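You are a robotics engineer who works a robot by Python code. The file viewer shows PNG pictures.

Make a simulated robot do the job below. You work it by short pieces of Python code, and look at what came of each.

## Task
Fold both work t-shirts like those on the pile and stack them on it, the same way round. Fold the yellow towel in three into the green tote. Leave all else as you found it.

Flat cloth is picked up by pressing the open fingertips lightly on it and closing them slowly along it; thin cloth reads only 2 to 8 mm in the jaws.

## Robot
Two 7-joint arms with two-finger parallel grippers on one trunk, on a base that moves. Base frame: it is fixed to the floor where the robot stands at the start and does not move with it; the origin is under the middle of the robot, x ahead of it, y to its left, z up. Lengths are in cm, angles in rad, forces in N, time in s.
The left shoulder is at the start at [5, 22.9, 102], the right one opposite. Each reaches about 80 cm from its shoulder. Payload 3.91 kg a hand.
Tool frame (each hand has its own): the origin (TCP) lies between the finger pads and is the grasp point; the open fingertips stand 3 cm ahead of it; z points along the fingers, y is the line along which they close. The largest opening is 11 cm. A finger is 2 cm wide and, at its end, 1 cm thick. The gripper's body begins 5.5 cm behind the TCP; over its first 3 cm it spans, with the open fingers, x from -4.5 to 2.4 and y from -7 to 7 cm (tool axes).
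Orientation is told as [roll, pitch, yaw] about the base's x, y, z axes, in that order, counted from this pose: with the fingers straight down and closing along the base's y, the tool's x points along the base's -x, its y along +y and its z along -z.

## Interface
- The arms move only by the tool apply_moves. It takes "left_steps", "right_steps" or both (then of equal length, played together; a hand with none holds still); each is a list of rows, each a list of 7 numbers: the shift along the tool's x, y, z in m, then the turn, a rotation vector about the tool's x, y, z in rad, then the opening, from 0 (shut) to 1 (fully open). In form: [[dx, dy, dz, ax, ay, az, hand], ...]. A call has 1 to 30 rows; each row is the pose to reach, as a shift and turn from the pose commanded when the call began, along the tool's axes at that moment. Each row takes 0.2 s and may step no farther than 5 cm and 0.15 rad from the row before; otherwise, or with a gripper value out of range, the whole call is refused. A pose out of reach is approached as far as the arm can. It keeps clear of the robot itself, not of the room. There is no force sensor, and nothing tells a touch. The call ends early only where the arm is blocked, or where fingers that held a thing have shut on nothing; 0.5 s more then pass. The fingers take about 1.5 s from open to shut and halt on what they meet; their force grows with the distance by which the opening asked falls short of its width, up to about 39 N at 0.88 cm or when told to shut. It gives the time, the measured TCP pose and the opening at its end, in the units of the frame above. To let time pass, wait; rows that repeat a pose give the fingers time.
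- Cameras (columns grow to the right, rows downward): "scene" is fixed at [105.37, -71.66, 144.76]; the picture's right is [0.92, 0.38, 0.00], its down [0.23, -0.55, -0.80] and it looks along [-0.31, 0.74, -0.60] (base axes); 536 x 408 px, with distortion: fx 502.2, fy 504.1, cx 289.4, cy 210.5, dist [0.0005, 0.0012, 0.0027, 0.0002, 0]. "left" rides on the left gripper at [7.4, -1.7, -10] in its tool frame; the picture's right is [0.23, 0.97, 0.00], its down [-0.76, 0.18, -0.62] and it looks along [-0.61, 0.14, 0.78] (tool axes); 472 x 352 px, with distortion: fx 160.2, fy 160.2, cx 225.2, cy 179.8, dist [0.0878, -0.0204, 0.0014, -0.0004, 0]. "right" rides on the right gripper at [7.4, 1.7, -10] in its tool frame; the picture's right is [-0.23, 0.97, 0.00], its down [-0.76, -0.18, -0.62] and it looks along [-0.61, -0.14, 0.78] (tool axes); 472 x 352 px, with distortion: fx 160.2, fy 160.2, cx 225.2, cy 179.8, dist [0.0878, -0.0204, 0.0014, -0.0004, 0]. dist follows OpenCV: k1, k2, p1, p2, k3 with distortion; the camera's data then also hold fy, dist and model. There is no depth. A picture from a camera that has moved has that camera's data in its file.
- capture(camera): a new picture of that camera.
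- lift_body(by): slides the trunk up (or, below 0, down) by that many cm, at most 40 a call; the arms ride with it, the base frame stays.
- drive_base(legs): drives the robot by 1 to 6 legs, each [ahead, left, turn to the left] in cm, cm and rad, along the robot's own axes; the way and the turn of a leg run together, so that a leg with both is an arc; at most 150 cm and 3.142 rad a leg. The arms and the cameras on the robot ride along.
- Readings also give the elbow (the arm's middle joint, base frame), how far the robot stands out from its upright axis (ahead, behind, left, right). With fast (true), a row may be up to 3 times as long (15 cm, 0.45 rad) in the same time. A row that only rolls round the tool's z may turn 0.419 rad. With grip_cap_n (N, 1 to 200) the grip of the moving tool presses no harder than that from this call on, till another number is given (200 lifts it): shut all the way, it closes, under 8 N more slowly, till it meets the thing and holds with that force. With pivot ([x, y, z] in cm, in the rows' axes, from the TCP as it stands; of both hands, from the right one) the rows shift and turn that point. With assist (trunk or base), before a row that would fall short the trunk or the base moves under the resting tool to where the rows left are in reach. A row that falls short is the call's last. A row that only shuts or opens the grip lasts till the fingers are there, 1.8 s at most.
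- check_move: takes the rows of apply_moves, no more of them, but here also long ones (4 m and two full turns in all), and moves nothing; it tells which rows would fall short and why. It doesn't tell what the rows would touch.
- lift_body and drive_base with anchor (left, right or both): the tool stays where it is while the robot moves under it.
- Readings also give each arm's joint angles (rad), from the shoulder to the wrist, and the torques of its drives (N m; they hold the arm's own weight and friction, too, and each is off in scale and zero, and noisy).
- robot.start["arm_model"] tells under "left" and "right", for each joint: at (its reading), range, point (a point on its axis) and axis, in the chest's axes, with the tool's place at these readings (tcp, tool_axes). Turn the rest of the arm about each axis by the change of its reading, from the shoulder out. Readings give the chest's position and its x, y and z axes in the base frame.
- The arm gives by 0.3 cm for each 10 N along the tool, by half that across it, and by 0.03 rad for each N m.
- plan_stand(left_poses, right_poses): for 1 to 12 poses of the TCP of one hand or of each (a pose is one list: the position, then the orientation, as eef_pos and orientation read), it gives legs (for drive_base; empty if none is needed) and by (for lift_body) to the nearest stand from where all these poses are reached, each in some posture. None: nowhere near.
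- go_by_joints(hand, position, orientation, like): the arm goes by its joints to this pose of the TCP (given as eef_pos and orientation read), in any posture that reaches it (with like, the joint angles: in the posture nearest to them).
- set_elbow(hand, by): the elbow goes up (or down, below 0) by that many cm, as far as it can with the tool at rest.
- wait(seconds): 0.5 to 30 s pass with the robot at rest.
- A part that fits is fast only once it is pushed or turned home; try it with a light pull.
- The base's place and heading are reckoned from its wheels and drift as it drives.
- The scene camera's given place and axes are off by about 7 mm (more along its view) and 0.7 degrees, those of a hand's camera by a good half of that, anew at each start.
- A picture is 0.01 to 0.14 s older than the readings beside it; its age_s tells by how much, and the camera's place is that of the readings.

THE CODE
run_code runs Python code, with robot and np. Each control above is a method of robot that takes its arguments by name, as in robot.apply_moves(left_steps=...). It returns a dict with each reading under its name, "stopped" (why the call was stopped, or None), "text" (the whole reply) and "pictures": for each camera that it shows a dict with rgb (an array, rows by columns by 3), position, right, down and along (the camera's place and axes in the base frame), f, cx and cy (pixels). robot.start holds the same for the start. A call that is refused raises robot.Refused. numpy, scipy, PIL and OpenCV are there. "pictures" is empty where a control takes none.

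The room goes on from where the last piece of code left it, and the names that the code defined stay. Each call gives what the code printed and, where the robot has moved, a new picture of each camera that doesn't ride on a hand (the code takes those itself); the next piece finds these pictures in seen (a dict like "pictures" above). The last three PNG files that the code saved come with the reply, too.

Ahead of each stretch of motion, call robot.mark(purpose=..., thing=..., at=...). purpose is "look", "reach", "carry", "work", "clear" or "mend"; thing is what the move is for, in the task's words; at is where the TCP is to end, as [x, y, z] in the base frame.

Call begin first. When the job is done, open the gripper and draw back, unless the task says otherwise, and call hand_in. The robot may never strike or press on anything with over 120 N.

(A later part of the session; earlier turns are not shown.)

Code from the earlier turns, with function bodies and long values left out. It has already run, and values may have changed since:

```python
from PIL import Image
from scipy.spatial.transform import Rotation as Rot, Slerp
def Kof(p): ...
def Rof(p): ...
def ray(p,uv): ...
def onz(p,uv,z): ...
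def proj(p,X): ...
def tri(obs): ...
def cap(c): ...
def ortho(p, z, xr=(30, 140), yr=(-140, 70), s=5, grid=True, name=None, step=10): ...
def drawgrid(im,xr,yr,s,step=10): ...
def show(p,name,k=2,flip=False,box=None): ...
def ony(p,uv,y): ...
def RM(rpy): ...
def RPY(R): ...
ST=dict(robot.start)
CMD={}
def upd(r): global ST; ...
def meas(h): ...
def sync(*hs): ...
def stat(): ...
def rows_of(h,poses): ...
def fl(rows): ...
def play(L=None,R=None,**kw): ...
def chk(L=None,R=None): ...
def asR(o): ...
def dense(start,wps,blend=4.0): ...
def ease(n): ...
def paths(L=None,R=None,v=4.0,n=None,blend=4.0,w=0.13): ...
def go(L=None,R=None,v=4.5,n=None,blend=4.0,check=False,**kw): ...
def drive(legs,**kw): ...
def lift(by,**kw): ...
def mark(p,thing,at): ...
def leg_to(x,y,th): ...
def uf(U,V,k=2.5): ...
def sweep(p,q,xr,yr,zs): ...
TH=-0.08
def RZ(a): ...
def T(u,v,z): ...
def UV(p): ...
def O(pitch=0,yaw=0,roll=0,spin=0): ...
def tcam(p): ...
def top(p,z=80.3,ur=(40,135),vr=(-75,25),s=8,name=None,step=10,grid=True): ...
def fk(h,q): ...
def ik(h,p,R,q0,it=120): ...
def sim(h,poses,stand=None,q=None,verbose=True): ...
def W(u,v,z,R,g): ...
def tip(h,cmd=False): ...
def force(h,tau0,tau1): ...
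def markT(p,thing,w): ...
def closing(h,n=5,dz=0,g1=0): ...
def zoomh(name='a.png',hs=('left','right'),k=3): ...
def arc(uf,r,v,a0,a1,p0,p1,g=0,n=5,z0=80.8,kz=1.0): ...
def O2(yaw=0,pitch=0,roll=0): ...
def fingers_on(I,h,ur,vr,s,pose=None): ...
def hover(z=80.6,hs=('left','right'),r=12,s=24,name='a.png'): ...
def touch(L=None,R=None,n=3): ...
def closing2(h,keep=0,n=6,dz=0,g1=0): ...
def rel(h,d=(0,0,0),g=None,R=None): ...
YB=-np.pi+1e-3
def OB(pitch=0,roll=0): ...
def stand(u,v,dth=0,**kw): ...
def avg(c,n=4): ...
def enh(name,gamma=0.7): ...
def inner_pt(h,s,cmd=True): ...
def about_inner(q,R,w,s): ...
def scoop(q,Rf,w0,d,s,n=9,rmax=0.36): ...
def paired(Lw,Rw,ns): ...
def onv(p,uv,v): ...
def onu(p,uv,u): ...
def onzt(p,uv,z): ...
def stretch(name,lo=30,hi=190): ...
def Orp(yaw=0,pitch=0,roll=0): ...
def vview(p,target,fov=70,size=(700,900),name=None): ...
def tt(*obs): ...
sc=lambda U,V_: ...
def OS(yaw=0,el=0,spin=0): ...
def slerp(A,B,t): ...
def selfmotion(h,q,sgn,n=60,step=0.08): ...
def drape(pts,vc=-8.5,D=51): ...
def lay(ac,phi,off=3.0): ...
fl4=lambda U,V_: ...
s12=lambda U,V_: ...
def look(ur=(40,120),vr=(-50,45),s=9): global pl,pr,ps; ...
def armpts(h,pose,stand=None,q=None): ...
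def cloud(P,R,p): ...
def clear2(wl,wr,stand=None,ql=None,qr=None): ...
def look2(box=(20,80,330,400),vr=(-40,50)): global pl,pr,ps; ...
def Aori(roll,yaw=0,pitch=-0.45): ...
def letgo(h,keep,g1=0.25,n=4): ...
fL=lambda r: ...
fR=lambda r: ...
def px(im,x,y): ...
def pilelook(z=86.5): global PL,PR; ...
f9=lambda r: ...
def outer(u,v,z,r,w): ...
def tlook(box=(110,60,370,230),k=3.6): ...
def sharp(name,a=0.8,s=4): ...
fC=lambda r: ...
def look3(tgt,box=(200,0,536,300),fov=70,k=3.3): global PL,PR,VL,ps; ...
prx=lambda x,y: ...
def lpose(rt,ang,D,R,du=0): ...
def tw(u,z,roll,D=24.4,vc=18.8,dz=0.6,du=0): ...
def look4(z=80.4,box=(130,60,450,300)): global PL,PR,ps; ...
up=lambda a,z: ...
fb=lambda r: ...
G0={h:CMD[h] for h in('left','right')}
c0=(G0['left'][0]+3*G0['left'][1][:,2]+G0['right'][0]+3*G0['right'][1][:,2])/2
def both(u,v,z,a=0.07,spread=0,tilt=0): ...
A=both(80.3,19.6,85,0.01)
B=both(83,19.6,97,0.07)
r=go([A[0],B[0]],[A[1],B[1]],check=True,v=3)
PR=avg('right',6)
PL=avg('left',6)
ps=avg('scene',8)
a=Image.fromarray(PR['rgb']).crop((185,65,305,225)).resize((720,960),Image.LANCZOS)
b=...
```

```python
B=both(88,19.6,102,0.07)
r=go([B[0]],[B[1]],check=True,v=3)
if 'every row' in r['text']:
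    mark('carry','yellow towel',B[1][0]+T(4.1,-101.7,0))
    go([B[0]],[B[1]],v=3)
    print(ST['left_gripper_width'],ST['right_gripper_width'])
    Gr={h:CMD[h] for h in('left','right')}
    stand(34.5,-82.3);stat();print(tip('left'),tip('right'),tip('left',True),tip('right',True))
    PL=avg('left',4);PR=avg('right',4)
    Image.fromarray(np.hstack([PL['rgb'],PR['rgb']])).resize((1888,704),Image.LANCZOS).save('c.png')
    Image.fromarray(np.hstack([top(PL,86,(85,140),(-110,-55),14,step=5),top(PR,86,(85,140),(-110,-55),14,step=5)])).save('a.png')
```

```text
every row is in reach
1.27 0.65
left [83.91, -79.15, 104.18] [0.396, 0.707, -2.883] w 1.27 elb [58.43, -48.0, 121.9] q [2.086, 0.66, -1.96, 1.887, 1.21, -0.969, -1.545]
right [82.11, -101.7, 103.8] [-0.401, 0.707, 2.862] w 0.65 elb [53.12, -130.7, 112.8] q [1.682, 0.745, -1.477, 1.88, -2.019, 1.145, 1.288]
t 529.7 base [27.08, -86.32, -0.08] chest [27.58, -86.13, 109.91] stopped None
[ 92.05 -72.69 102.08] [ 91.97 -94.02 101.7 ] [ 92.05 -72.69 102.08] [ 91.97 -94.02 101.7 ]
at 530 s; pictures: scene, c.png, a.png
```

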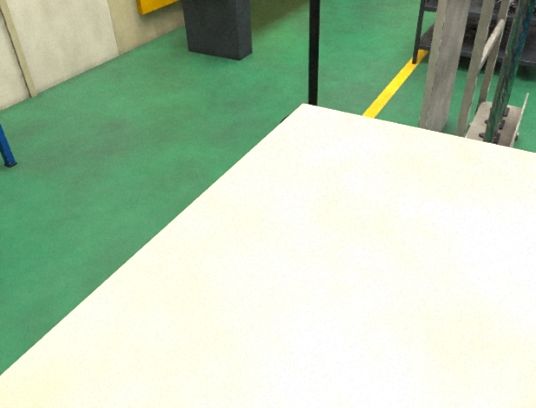

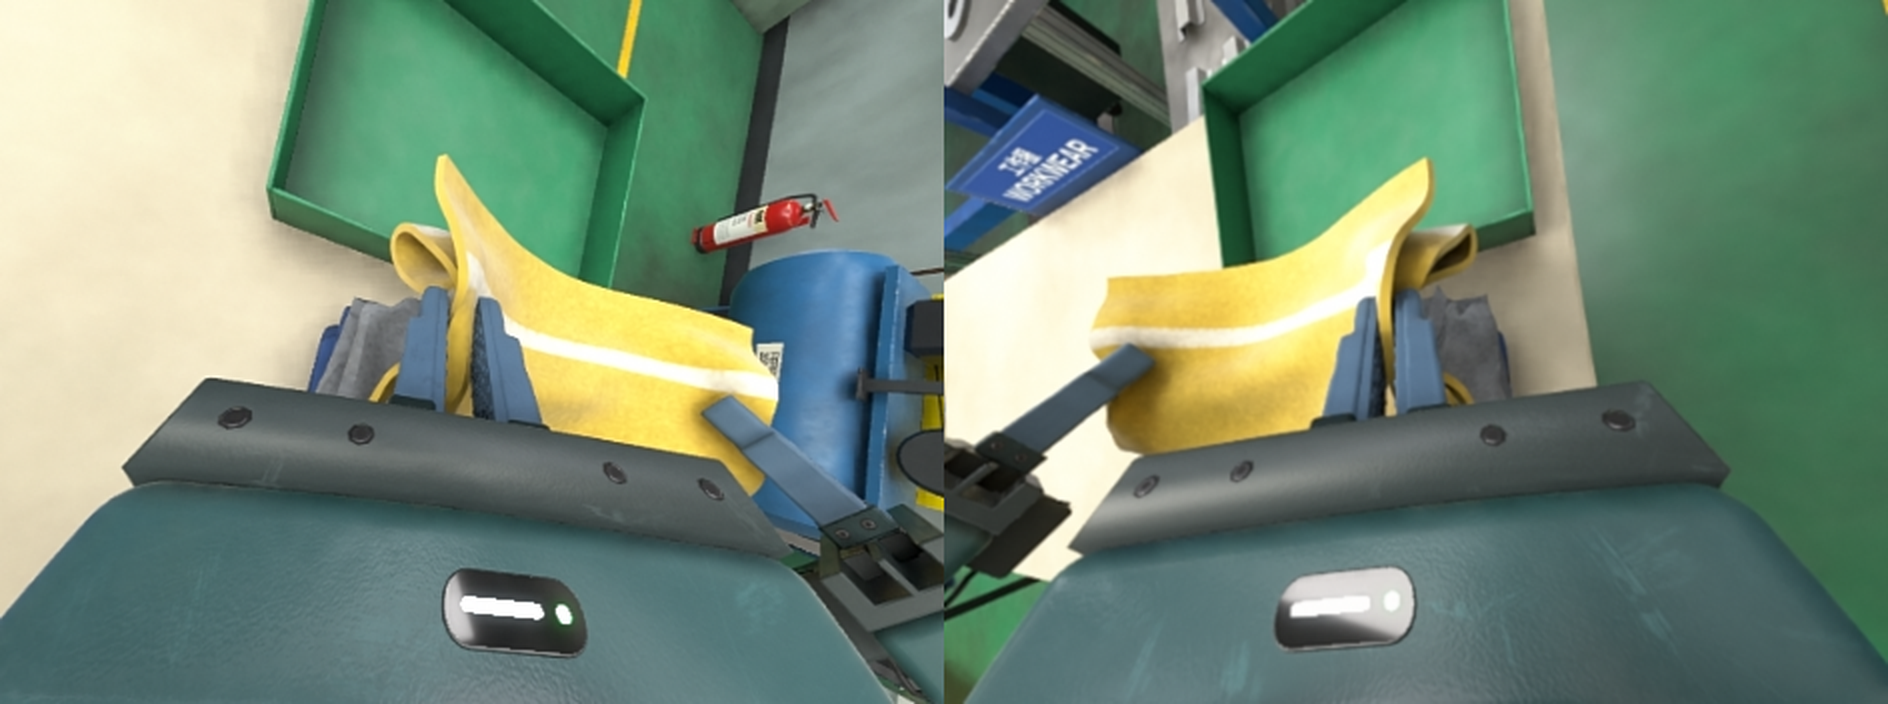

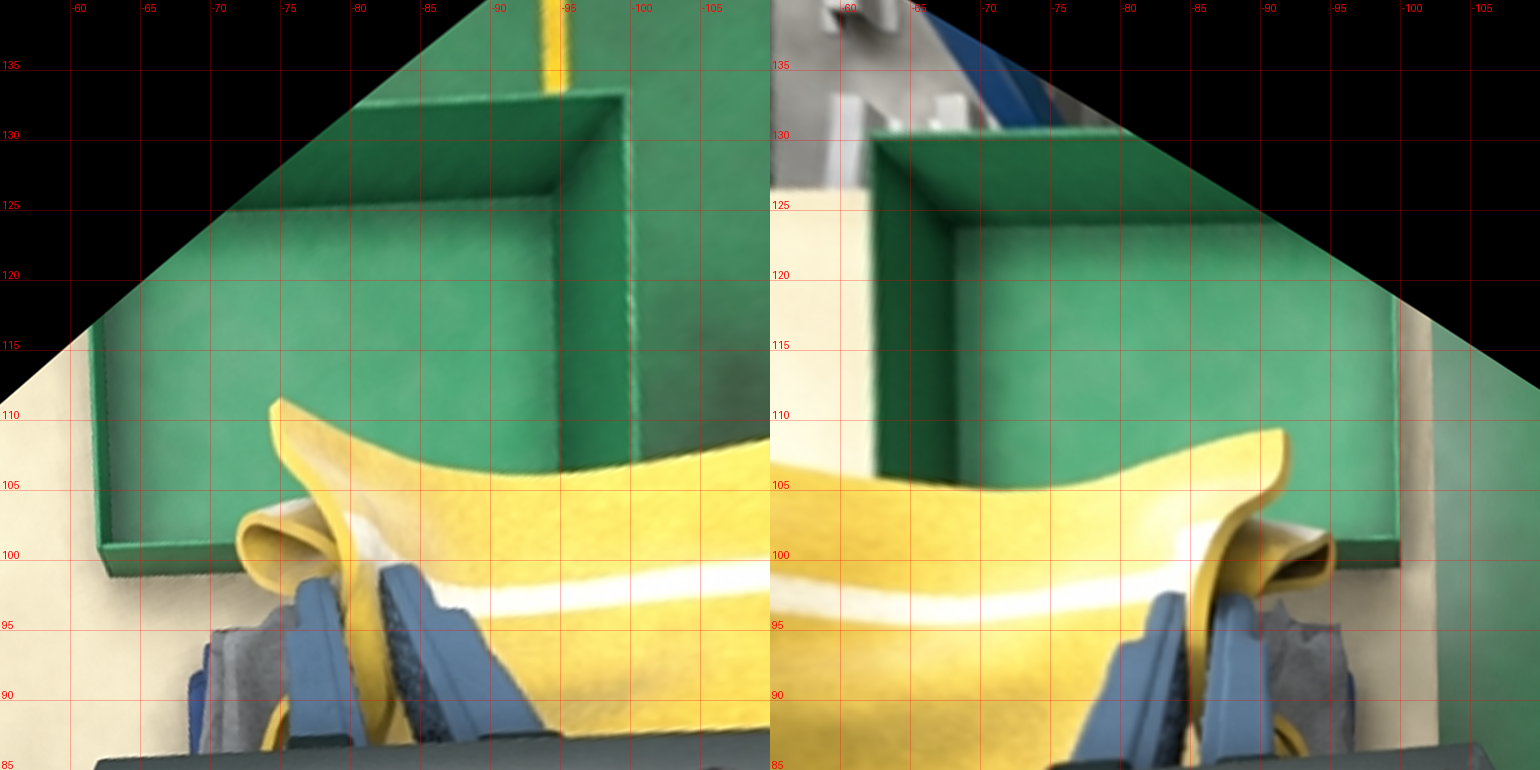

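```python
print(UV(np.array(list(ST['robot x, y, heading'][:2])+[0])),UV(ST['chest position']))
def tote(u,z,pit,roll,D=21.6,vc=-80.7,a=0.028,g=0):
    return (W(u-a*D/2,vc+D/2,z+0.15,O2(YB+0.07+a,pit,roll),g),W(u+a*D/2,vc-D/2,z-0.15,O2(YB+0.07+a,pit,-roll),g))
for st in[(37.7,-81,0,110),(37.7,-81,0,106)]:
    ql=qr=None
    for u,z,p_,r_ in[(108,101,0.75,0.2),(116.5,96,0.75,0.1),(116.8,87.5,0.75,0.05),(115.5,84.5,0.72,0),(113.8,82.8,0.7,0)]:
        a,b=tote(u,z,p_,r_);ql,qr=clear2(a,b,st,ql,qr)
```

```text
[ 33.9 -83.9   0. ] [ 34.4 -83.7 109.9]
err 0.0 0.0 clear 8.8 Lq [ 1.94  0.39 -1.97  1.29  1.37 -0.9  -1.91] Lelb [ 70.3 -48.  120. ] Rq [ 1.66  0.46 -1.51  1.24 -1.91  1.02  0.85] Relb [  71.3 -115.8  112.8]
err 0.0 0.0 clear 7.2 Lq [ 1.71  0.07 -1.92  0.58  1.51 -0.85 -2.35] Lelb [ 73.6 -57.8 113.5] Rq [ 1.58  0.09 -1.49  0.5  -1.82  0.88  0.41] Relb [  73.7 -104.7  110.5]
err 0.0 0.0 clear 6.4 Lq [ 1.55 -0.01 -1.97  0.44  1.46 -0.75 -2.36] Lelb [ 73.7 -60.3 108.6] Rq [ 1.45  0.01 -1.53  0.35 -1.85  0.74  0.36] Relb [  73.5 -102.1  106.4]
err 0.0 0.0 clear 5.7 Lq [ 1.52 -0.01 -2.02  0.48  1.43 -0.76 -2.31] Lelb [ 73.6 -60.2 107.7] Rq [ 1.42  0.04 -1.59  0.44 -1.92  0.75  0.46] Relb [  73.4 -103.   105.3]
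err 0.0 0.0 clear 5.7 Lq [ 1.54  0.05 -2.06  0.65  1.37 -0.76 -2.17] Lelb [ 73.7 -58.2 108.2] Rq [ 1.41  0.12 -1.63  0.62 -1.98  0.77  0.6 ] Relb [  73.3 -105.6  104.9]
err 0.0 0.0 clear 8.8 Lq [ 2.    0.38 -1.93  1.24  1.45 -0.95 -1.99] Lelb [ 69.9 -48.4 117.5] Rq [ 1.72  0.44 -1.48  1.2  -1.86  1.08  0.81] Relb [  71.3 -115.2  110.6]
err 0.0 0.0 clear 7.2 Lq [ 1.76  0.05 -1.9   0.54  1.55 -0.91 -2.42] Lelb [ 73.3 -58.3 111.3] Rq [ 1.65  0.07 -1.47  0.45 -1.79  0.94  0.37] Relb [  73.7 -104.   108.5]
err 0.0 0.0 clear 6.4 Lq [ 1.63  0.02 -1.97  0.49  1.48 -0.8  -2.37] Lelb [ 73.7 -59.5 107. ] Rq [ 1.52  0.04 -1.52  0.43 -1.85  0.82  0.4 ] Relb [  73.7 -103.2  104.5]
err 0.0 0.0 clear 5.7 Lq [ 1.61  0.02 -2.01  0.56  1.45 -0.82 -2.3 ] Lelb [ 73.7 -59.2 106.3] Rq [ 1.49  0.08 -1.58  0.53 -1.91  0.83  0.49] Relb [  73.7 -104.3  103.4]
err 0.0 0.0 clear 5.7 Lq [ 1.63  0.08 -2.05  0.71  1.4  -0.81 -2.18] Lelb [ 73.7 -57.3 106.8] Rq [ 1.47  0.15 -1.62  0.7  -1.96  0.84  0.61] Relb [  73.5 -106.6  102.9]
at 530 s; pictures: none, as the robot has not moved
```

```python
A=tote(108,101,0.75,0.2);B=tote(116.3,95.5,0.75,0.1)
markT('carry','yellow towel',B[1])
stand(37.2,-81.0);stat();print(UV(ST['chest position']),tip('left'),tip('right'))
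r=go([A[0],B[0]],[A[1],B[1]],check=True,v=3)
if 'every row' in r['text'] and not ST['stopped']:
    go([A[0],B[0]],[A[1],B[1]],v=3);stat();print(tip('left'),tip('right'))
PL=avg('left',4);PR=avg('right',4)
Image.fromarray(np.hstack([PL['rgb'],PR['rgb']])).resize((1888,704),Image.LANCZOS).save('c.png')
Image.fromarray(np.hstack([top(PL,86,(90,140),(-110,-55),14,step=5),top(PR,86,(90,140),(-110,-55),14,step=5)])).save('a.png')
```

```text
left [87.4, -76.53, 104.16] [0.398, 0.707, -2.883] w 1.27 elb [61.82, -45.41, 121.89] q [2.086, 0.66, -1.96, 1.887, 1.208, -0.969, -1.543]
right [85.57, -99.06, 103.8] [-0.4, 0.709, 2.862] w 0.65 elb [56.49, -128.09, 112.8] q [1.682, 0.745, -1.477, 1.88, -2.019, 1.145, 1.288]
t 531.0 base [30.95, -83.77, -0.084] chest [31.05, -83.52, 109.93] stopped None
[ 37.6 -80.8 109.9] [ 95.32 -69.8  102.06] [ 95.21 -91.12 101.7 ]
every row is in reach
left [107.99, -78.79, 97.85] [0.136, 0.74, -3.025] w 1.27 elb [68.7, -63.4, 113.09] q [1.695, 0.066, -1.901, 0.578, 1.482, -0.857, -2.344]
right [106.91, -100.78, 97.5] [-0.138, 0.749, 3.07] w 0.63 elb [65.0, -110.61, 110.12] q [1.569, 0.11, -1.475, 0.532, -1.843, 0.88, 0.424]
t 533.3 base [30.97, -83.76, -0.084] chest [31.04, -83.51, 109.92] stopped None
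[115.99 -69.92  95.66] [116.64 -91.48  95.32]
at 533 s; pictures: scene, c.png, a.png
```

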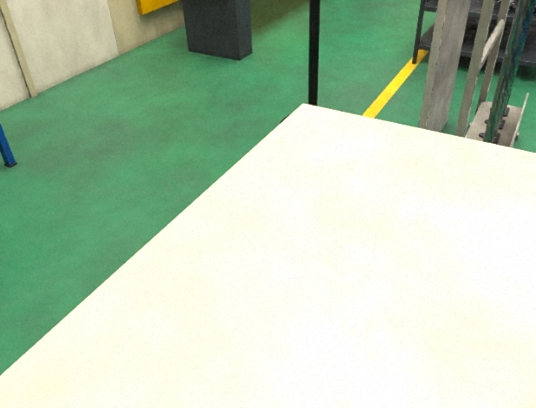

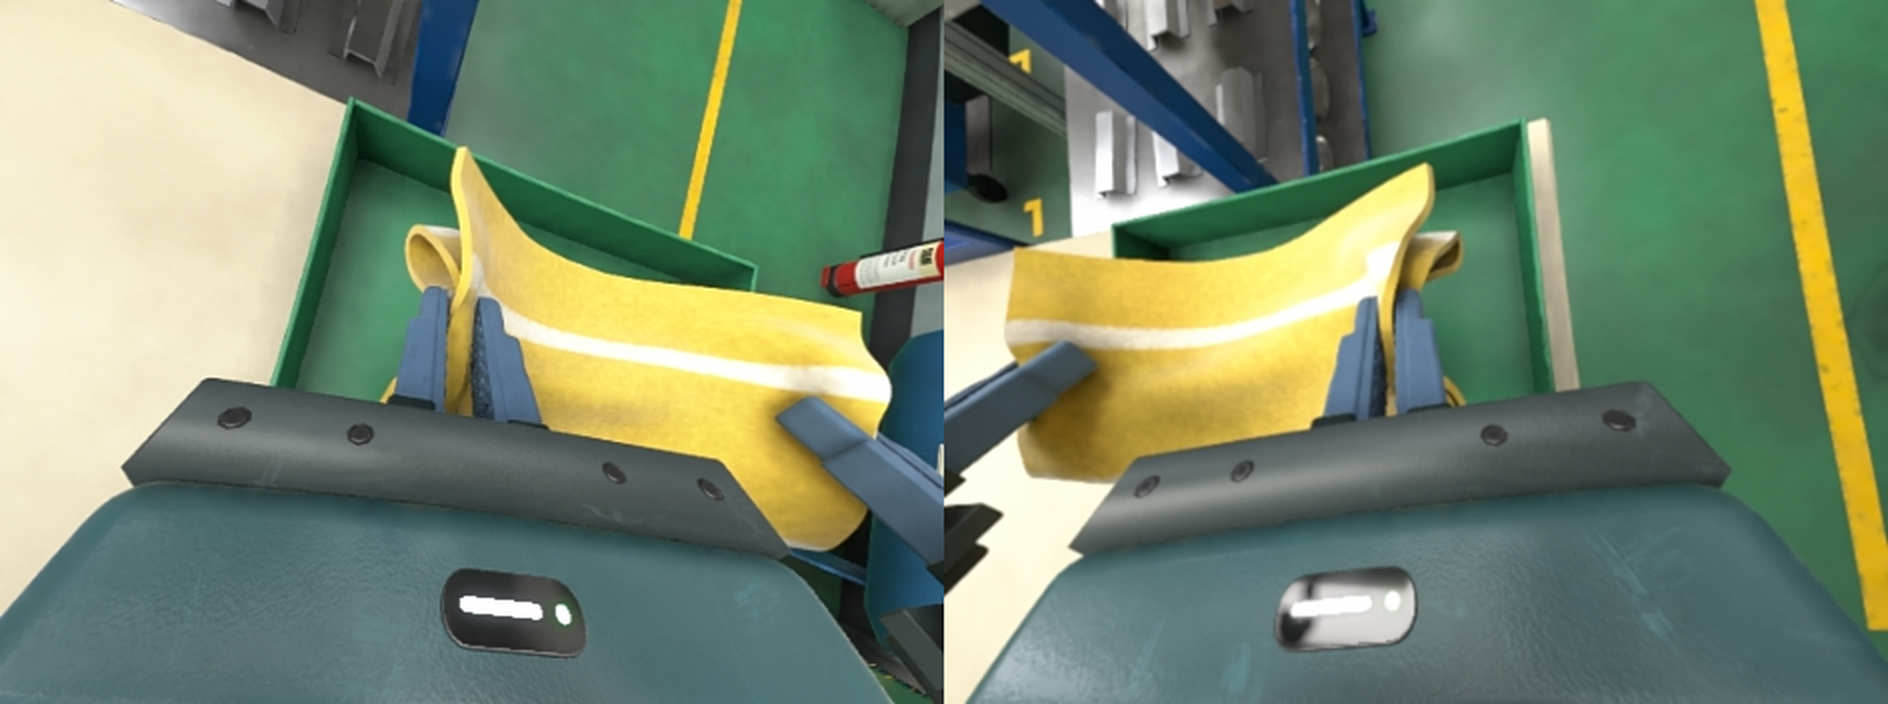

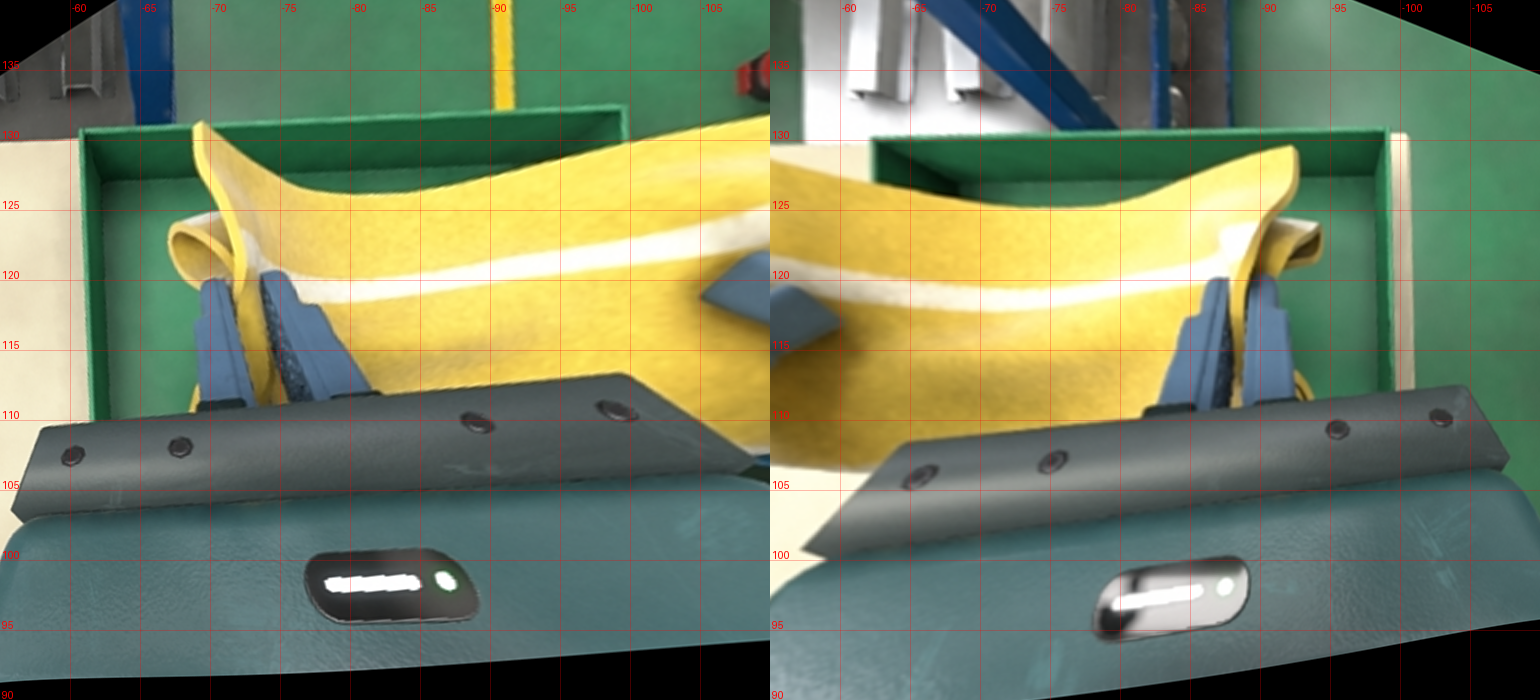

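```python
K=[tote(116.9,87.5,0.75,0.05,vc=-80.4),tote(115.6,84.6,0.72,0.02,vc=-80.4),tote(113.8,82.9,0.7,0.0,D=21.9,vc=-80.4)]
r=go([k[0] for k in K],[k[1] for k in K],check=True,v=2,blend=2)
if 'every row' in r['text']:
    markT('carry','yellow towel',K[-1][1])
    t0={h:ST[h+'_joint torques'] for h in('left','right')}
    go([k[0] for k in K],[k[1] for k in K],v=2,blend=2);stat()
    for h in('left','right'): print(h,tip(h,True),tip(h))
def totelook(z=81.5):
    global PL,PR
    PL=avg('left',4);PR=avg('right',4)
    Image.fromarray(np.hstack([PL['rgb'],PR['rgb']])).resize((1888,704),Image.LANCZOS).save('c.png')
    Image.fromarray(np.hstack([top(PL,z,(95,135),(-105,-55),16,step=5),top(PR,z,(95,135),(-105,-55),16,step=5)])).save('a.png')
totelook()
```

```text
every row is in reach
left [105.66, -78.25, 85.4] [0.004, 0.7, -3.117] w 1.25 elb [68.8, -63.3, 108.19] q [1.543, 0.065, -2.042, 0.651, 1.356, -0.763, -2.178]
right [104.45, -100.21, 85.09] [0.002, 0.7, -3.121] w 0.63 elb [64.48, -110.99, 104.78] q [1.405, 0.124, -1.611, 0.628, -1.998, 0.78, 0.599]
t 536.1 base [30.97, -83.76, -0.084] chest [31.06, -83.51, 109.98] stopped None
left [113.49 -69.45  83.05] [113.5  -69.37  83.11]
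right [114.11 -91.35  82.75] [114.05 -91.35  82.8 ]
at 536 s; pictures: scene, c.png, a.png
```

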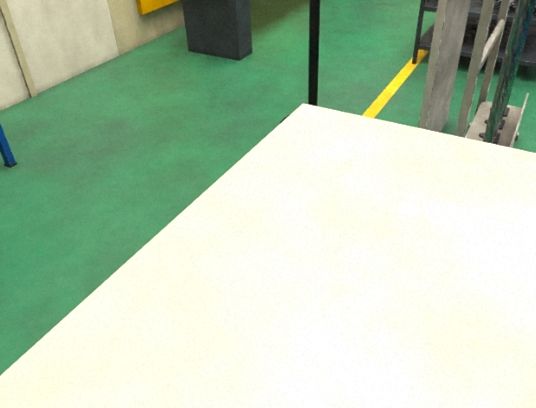

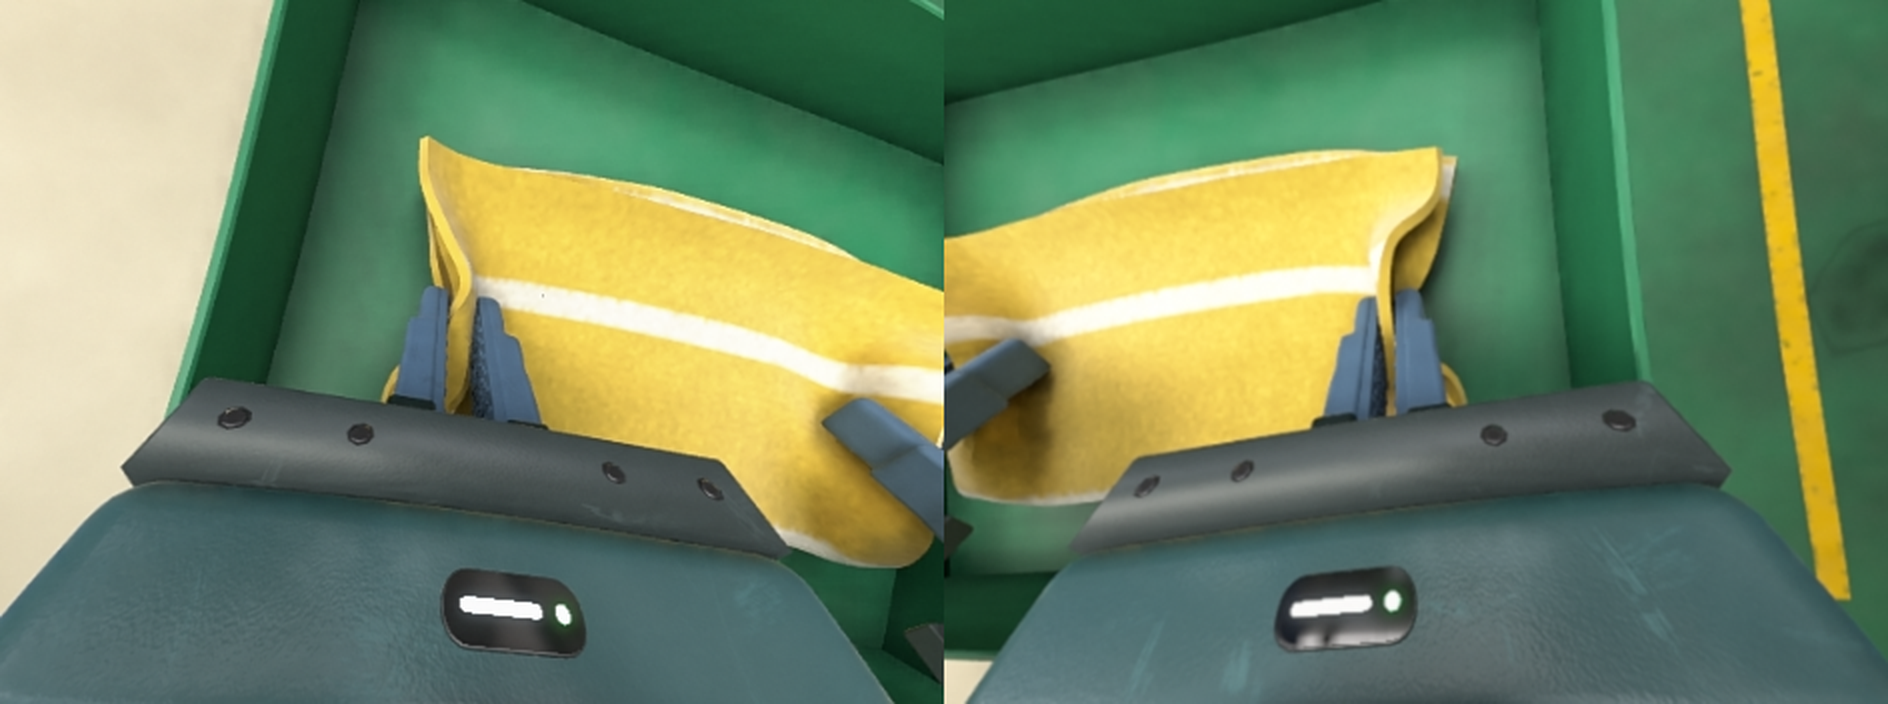

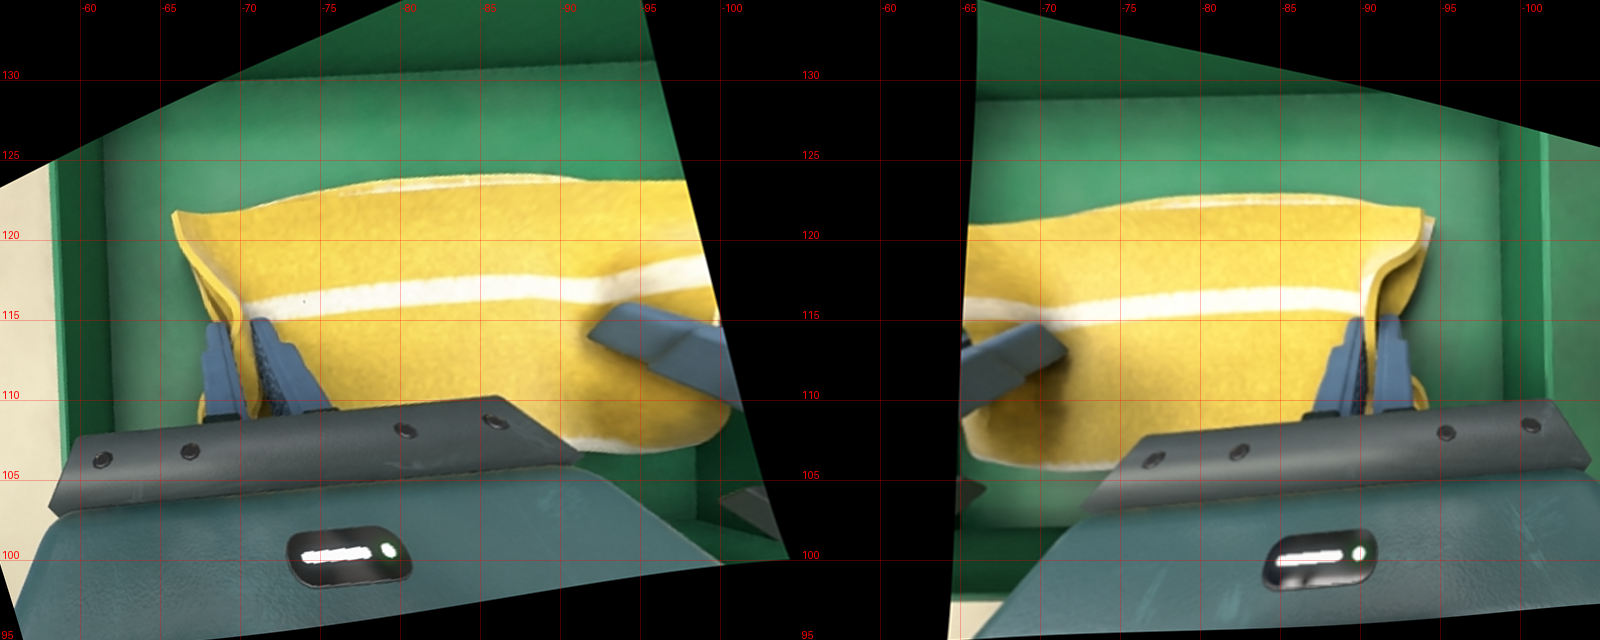

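```python
def lg(h,keep,w1=3.8,n=5,dz=0.3):
    p,R,g=CMD[h];w=ST[h+'_gripper_width'];out=[]
    for i in range(1,n+1):
        t=min(1,i/(n-1));wi=w1*t
        out.append((p-keep*R[:,1]*max(0,wi-w)/2+np.array([0,0,dz*t]),R,wi/11))
    return out
mark('clear','yellow towel',CMD['right'][0])
play(L=lg('left',+1),R=lg('right',-1));stat()
for h in('left','right'): print(h,tip(h,True),tip(h))
totelook()
```

```text
left [105.59, -77.0, 85.64] [0.005, 0.7, -3.116] w 3.82 elb [68.9, -61.98, 108.7] q [1.559, 0.108, -2.044, 0.705, 1.34, -0.759, -2.161]
right [104.44, -101.78, 85.4] [0.002, 0.7, -3.122] w 3.8 elb [64.4, -112.21, 104.9] q [1.408, 0.162, -1.604, 0.653, -1.988, 0.782, 0.578]
t 537.3 base [30.97, -83.76, -0.084] chest [31.06, -83.52, 109.98] stopped None
left [113.37 -68.18  83.35] [113.33 -68.13  83.35]
right [114.26 -92.93  83.05] [114.16 -92.92  83.11]
at 537 s; pictures: scene, c.png, a.png
```

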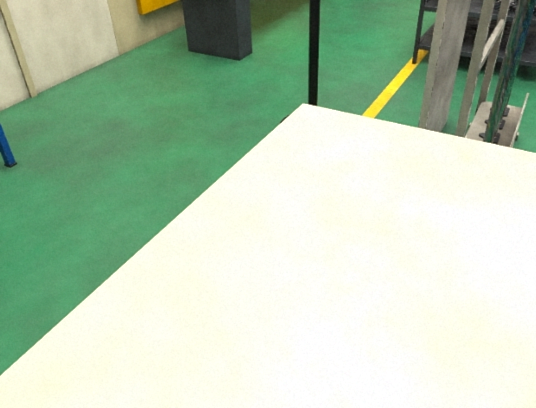

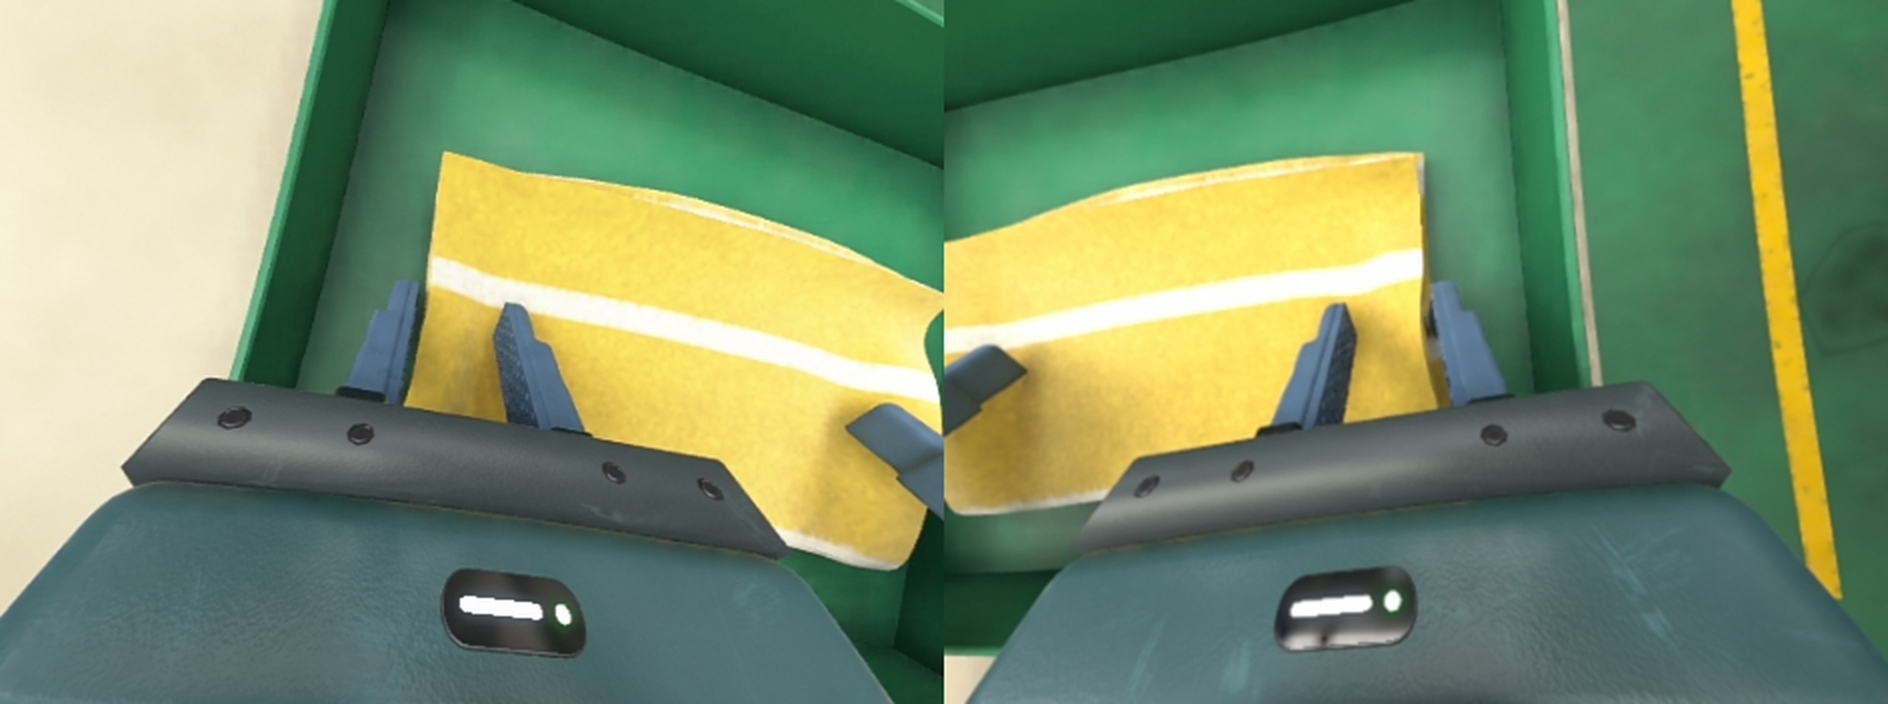

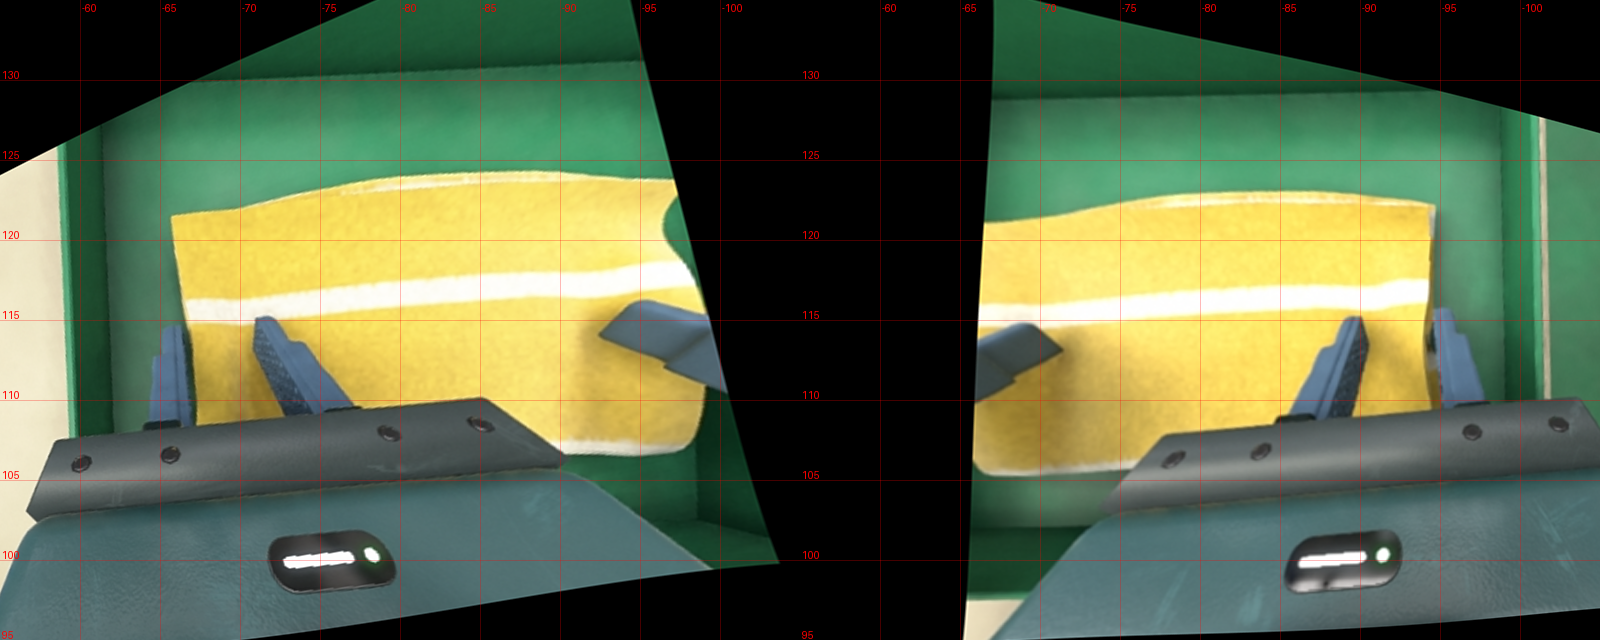

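```python
A=tote(113.3,86.5,0.7,0,D=26.5,vc=-80.5,g=0.5);B=tote(110.5,93,0.7,0,D=28,vc=-80.5,g=0.7);C=tote(103,100,0.62,0,D=29,vc=-80.5,g=0.9)
K=[A,B,C]
r=go([k[0] for k in K],[k[1] for k in K],check=True,v=3.5)
if 'every row' in r['text']:
    markT('clear','yellow towel',K[-1][1])
    go([k[0] for k in K],[k[1] for k in K],v=3.5);stat()
totelook()
```

```text
every row is in reach
left [95.23, -73.95, 102.63] [0.0, 0.62, -3.12] w 9.92 elb [64.9, -51.41, 121.71] q [2.025, 0.449, -2.011, 1.422, 1.452, -1.096, -2.014]
right [93.67, -103.0, 102.29] [0.001, 0.623, -3.122] w 9.88 elb [60.3, -123.11, 114.3] q [1.73, 0.539, -1.566, 1.407, -1.899, 1.237, 0.827]
t 539.5 base [30.97, -83.76, -0.084] chest [31.05, -83.5, 109.88] stopped None
at 540 s; pictures: scene, c.png, a.png
```

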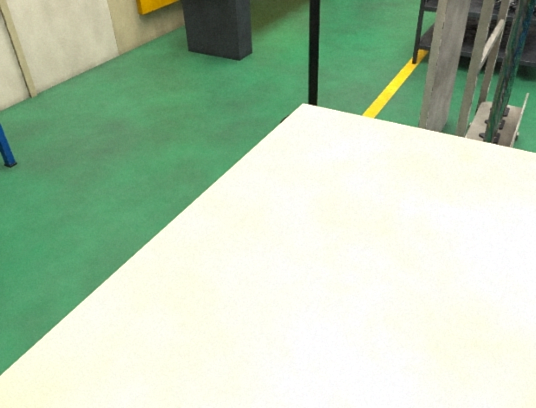

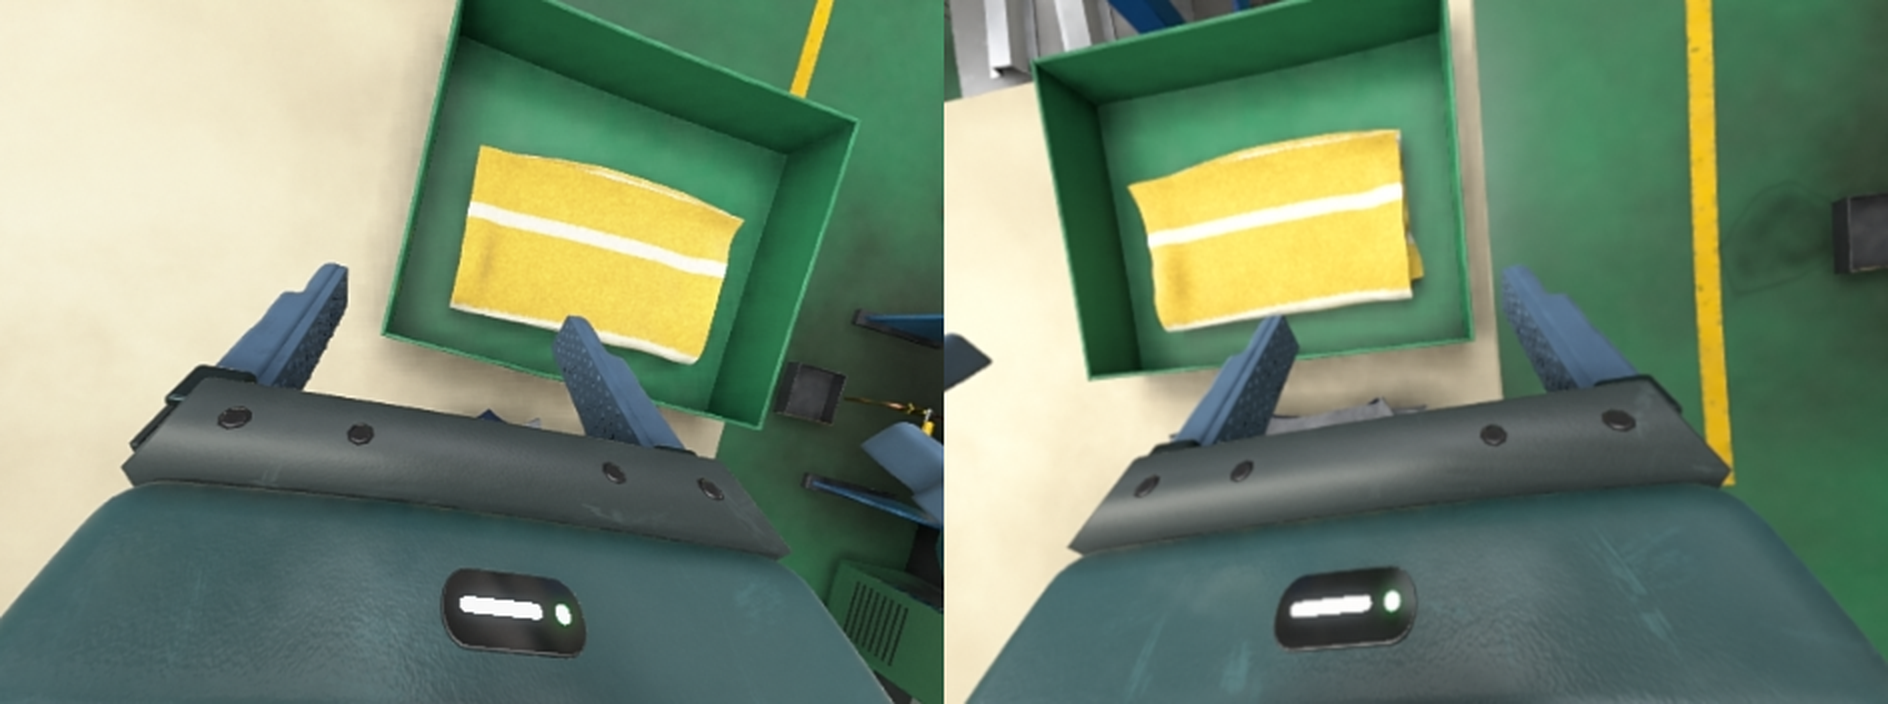

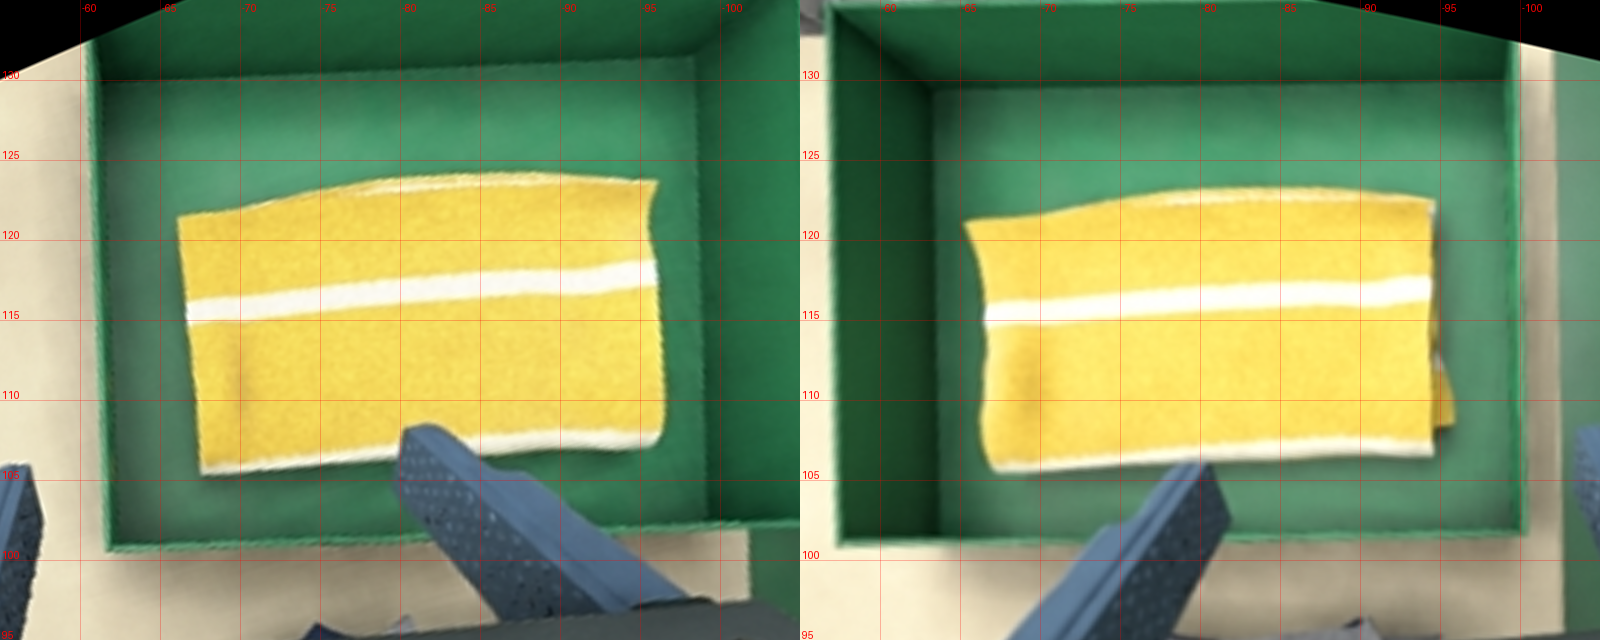

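```python
PL=avg('left',10);PR=avg('right',10)
a=Image.fromarray(PL['rgb']).crop((205,60,385,195)).resize((1440,1080),Image.LANCZOS);a.save('a.png')
b=Image.fromarray(PR['rgb']).crop((80,50,260,185)).resize((1440,1080),Image.LANCZOS);b.save('b.png')
def tri(pa,pb):
    A0=onzt(PL,pa,80);A1=onzt(PL,pa,90);B0=onzt(PR,pb,80);B1=onzt(PR,pb,90)
    best=min(((np.linalg.norm((A0+(A1-A0)*t)-(B0+(B1-B0)*t)),t) for t in np.linspace(-0.2,0.8,101)))
    return (A0+(A1-A0)*best[1]).round(1),round(best[0],1)
for nm,pa,pb in[('far-left',(480,145),(1128,186)),('stripe-left',(469,208),(1149,240)),('near-left',(451,305),(1169,331)),('far-right',(744,220),(1399,129)),('stripe-right',(726,270),(1402,191)),('near-right',(696,363),(1411,297))]:
    print(nm,tri((pa[0]/2,pa[1]/2),((pb[0]-944)/2,pb[1]/2)))
```

```text
far-left (array([121. , -66.1,  82.2]), np.float64(0.3))
stripe-left (array([115.4, -66.8,  81.5]), np.float64(0.1))
near-left (array([105.5, -67.7,  81.7]), np.float64(0.1))
far-right (array([122.7, -94.8,  83. ]), np.float64(1.1))
stripe-right (array([117.2, -94.6,  83.2]), np.float64(1.0))
near-right (array([107. , -94.6,  83.3]), np.float64(0.8))
at 540 s; pictures: a.png, b.png
```

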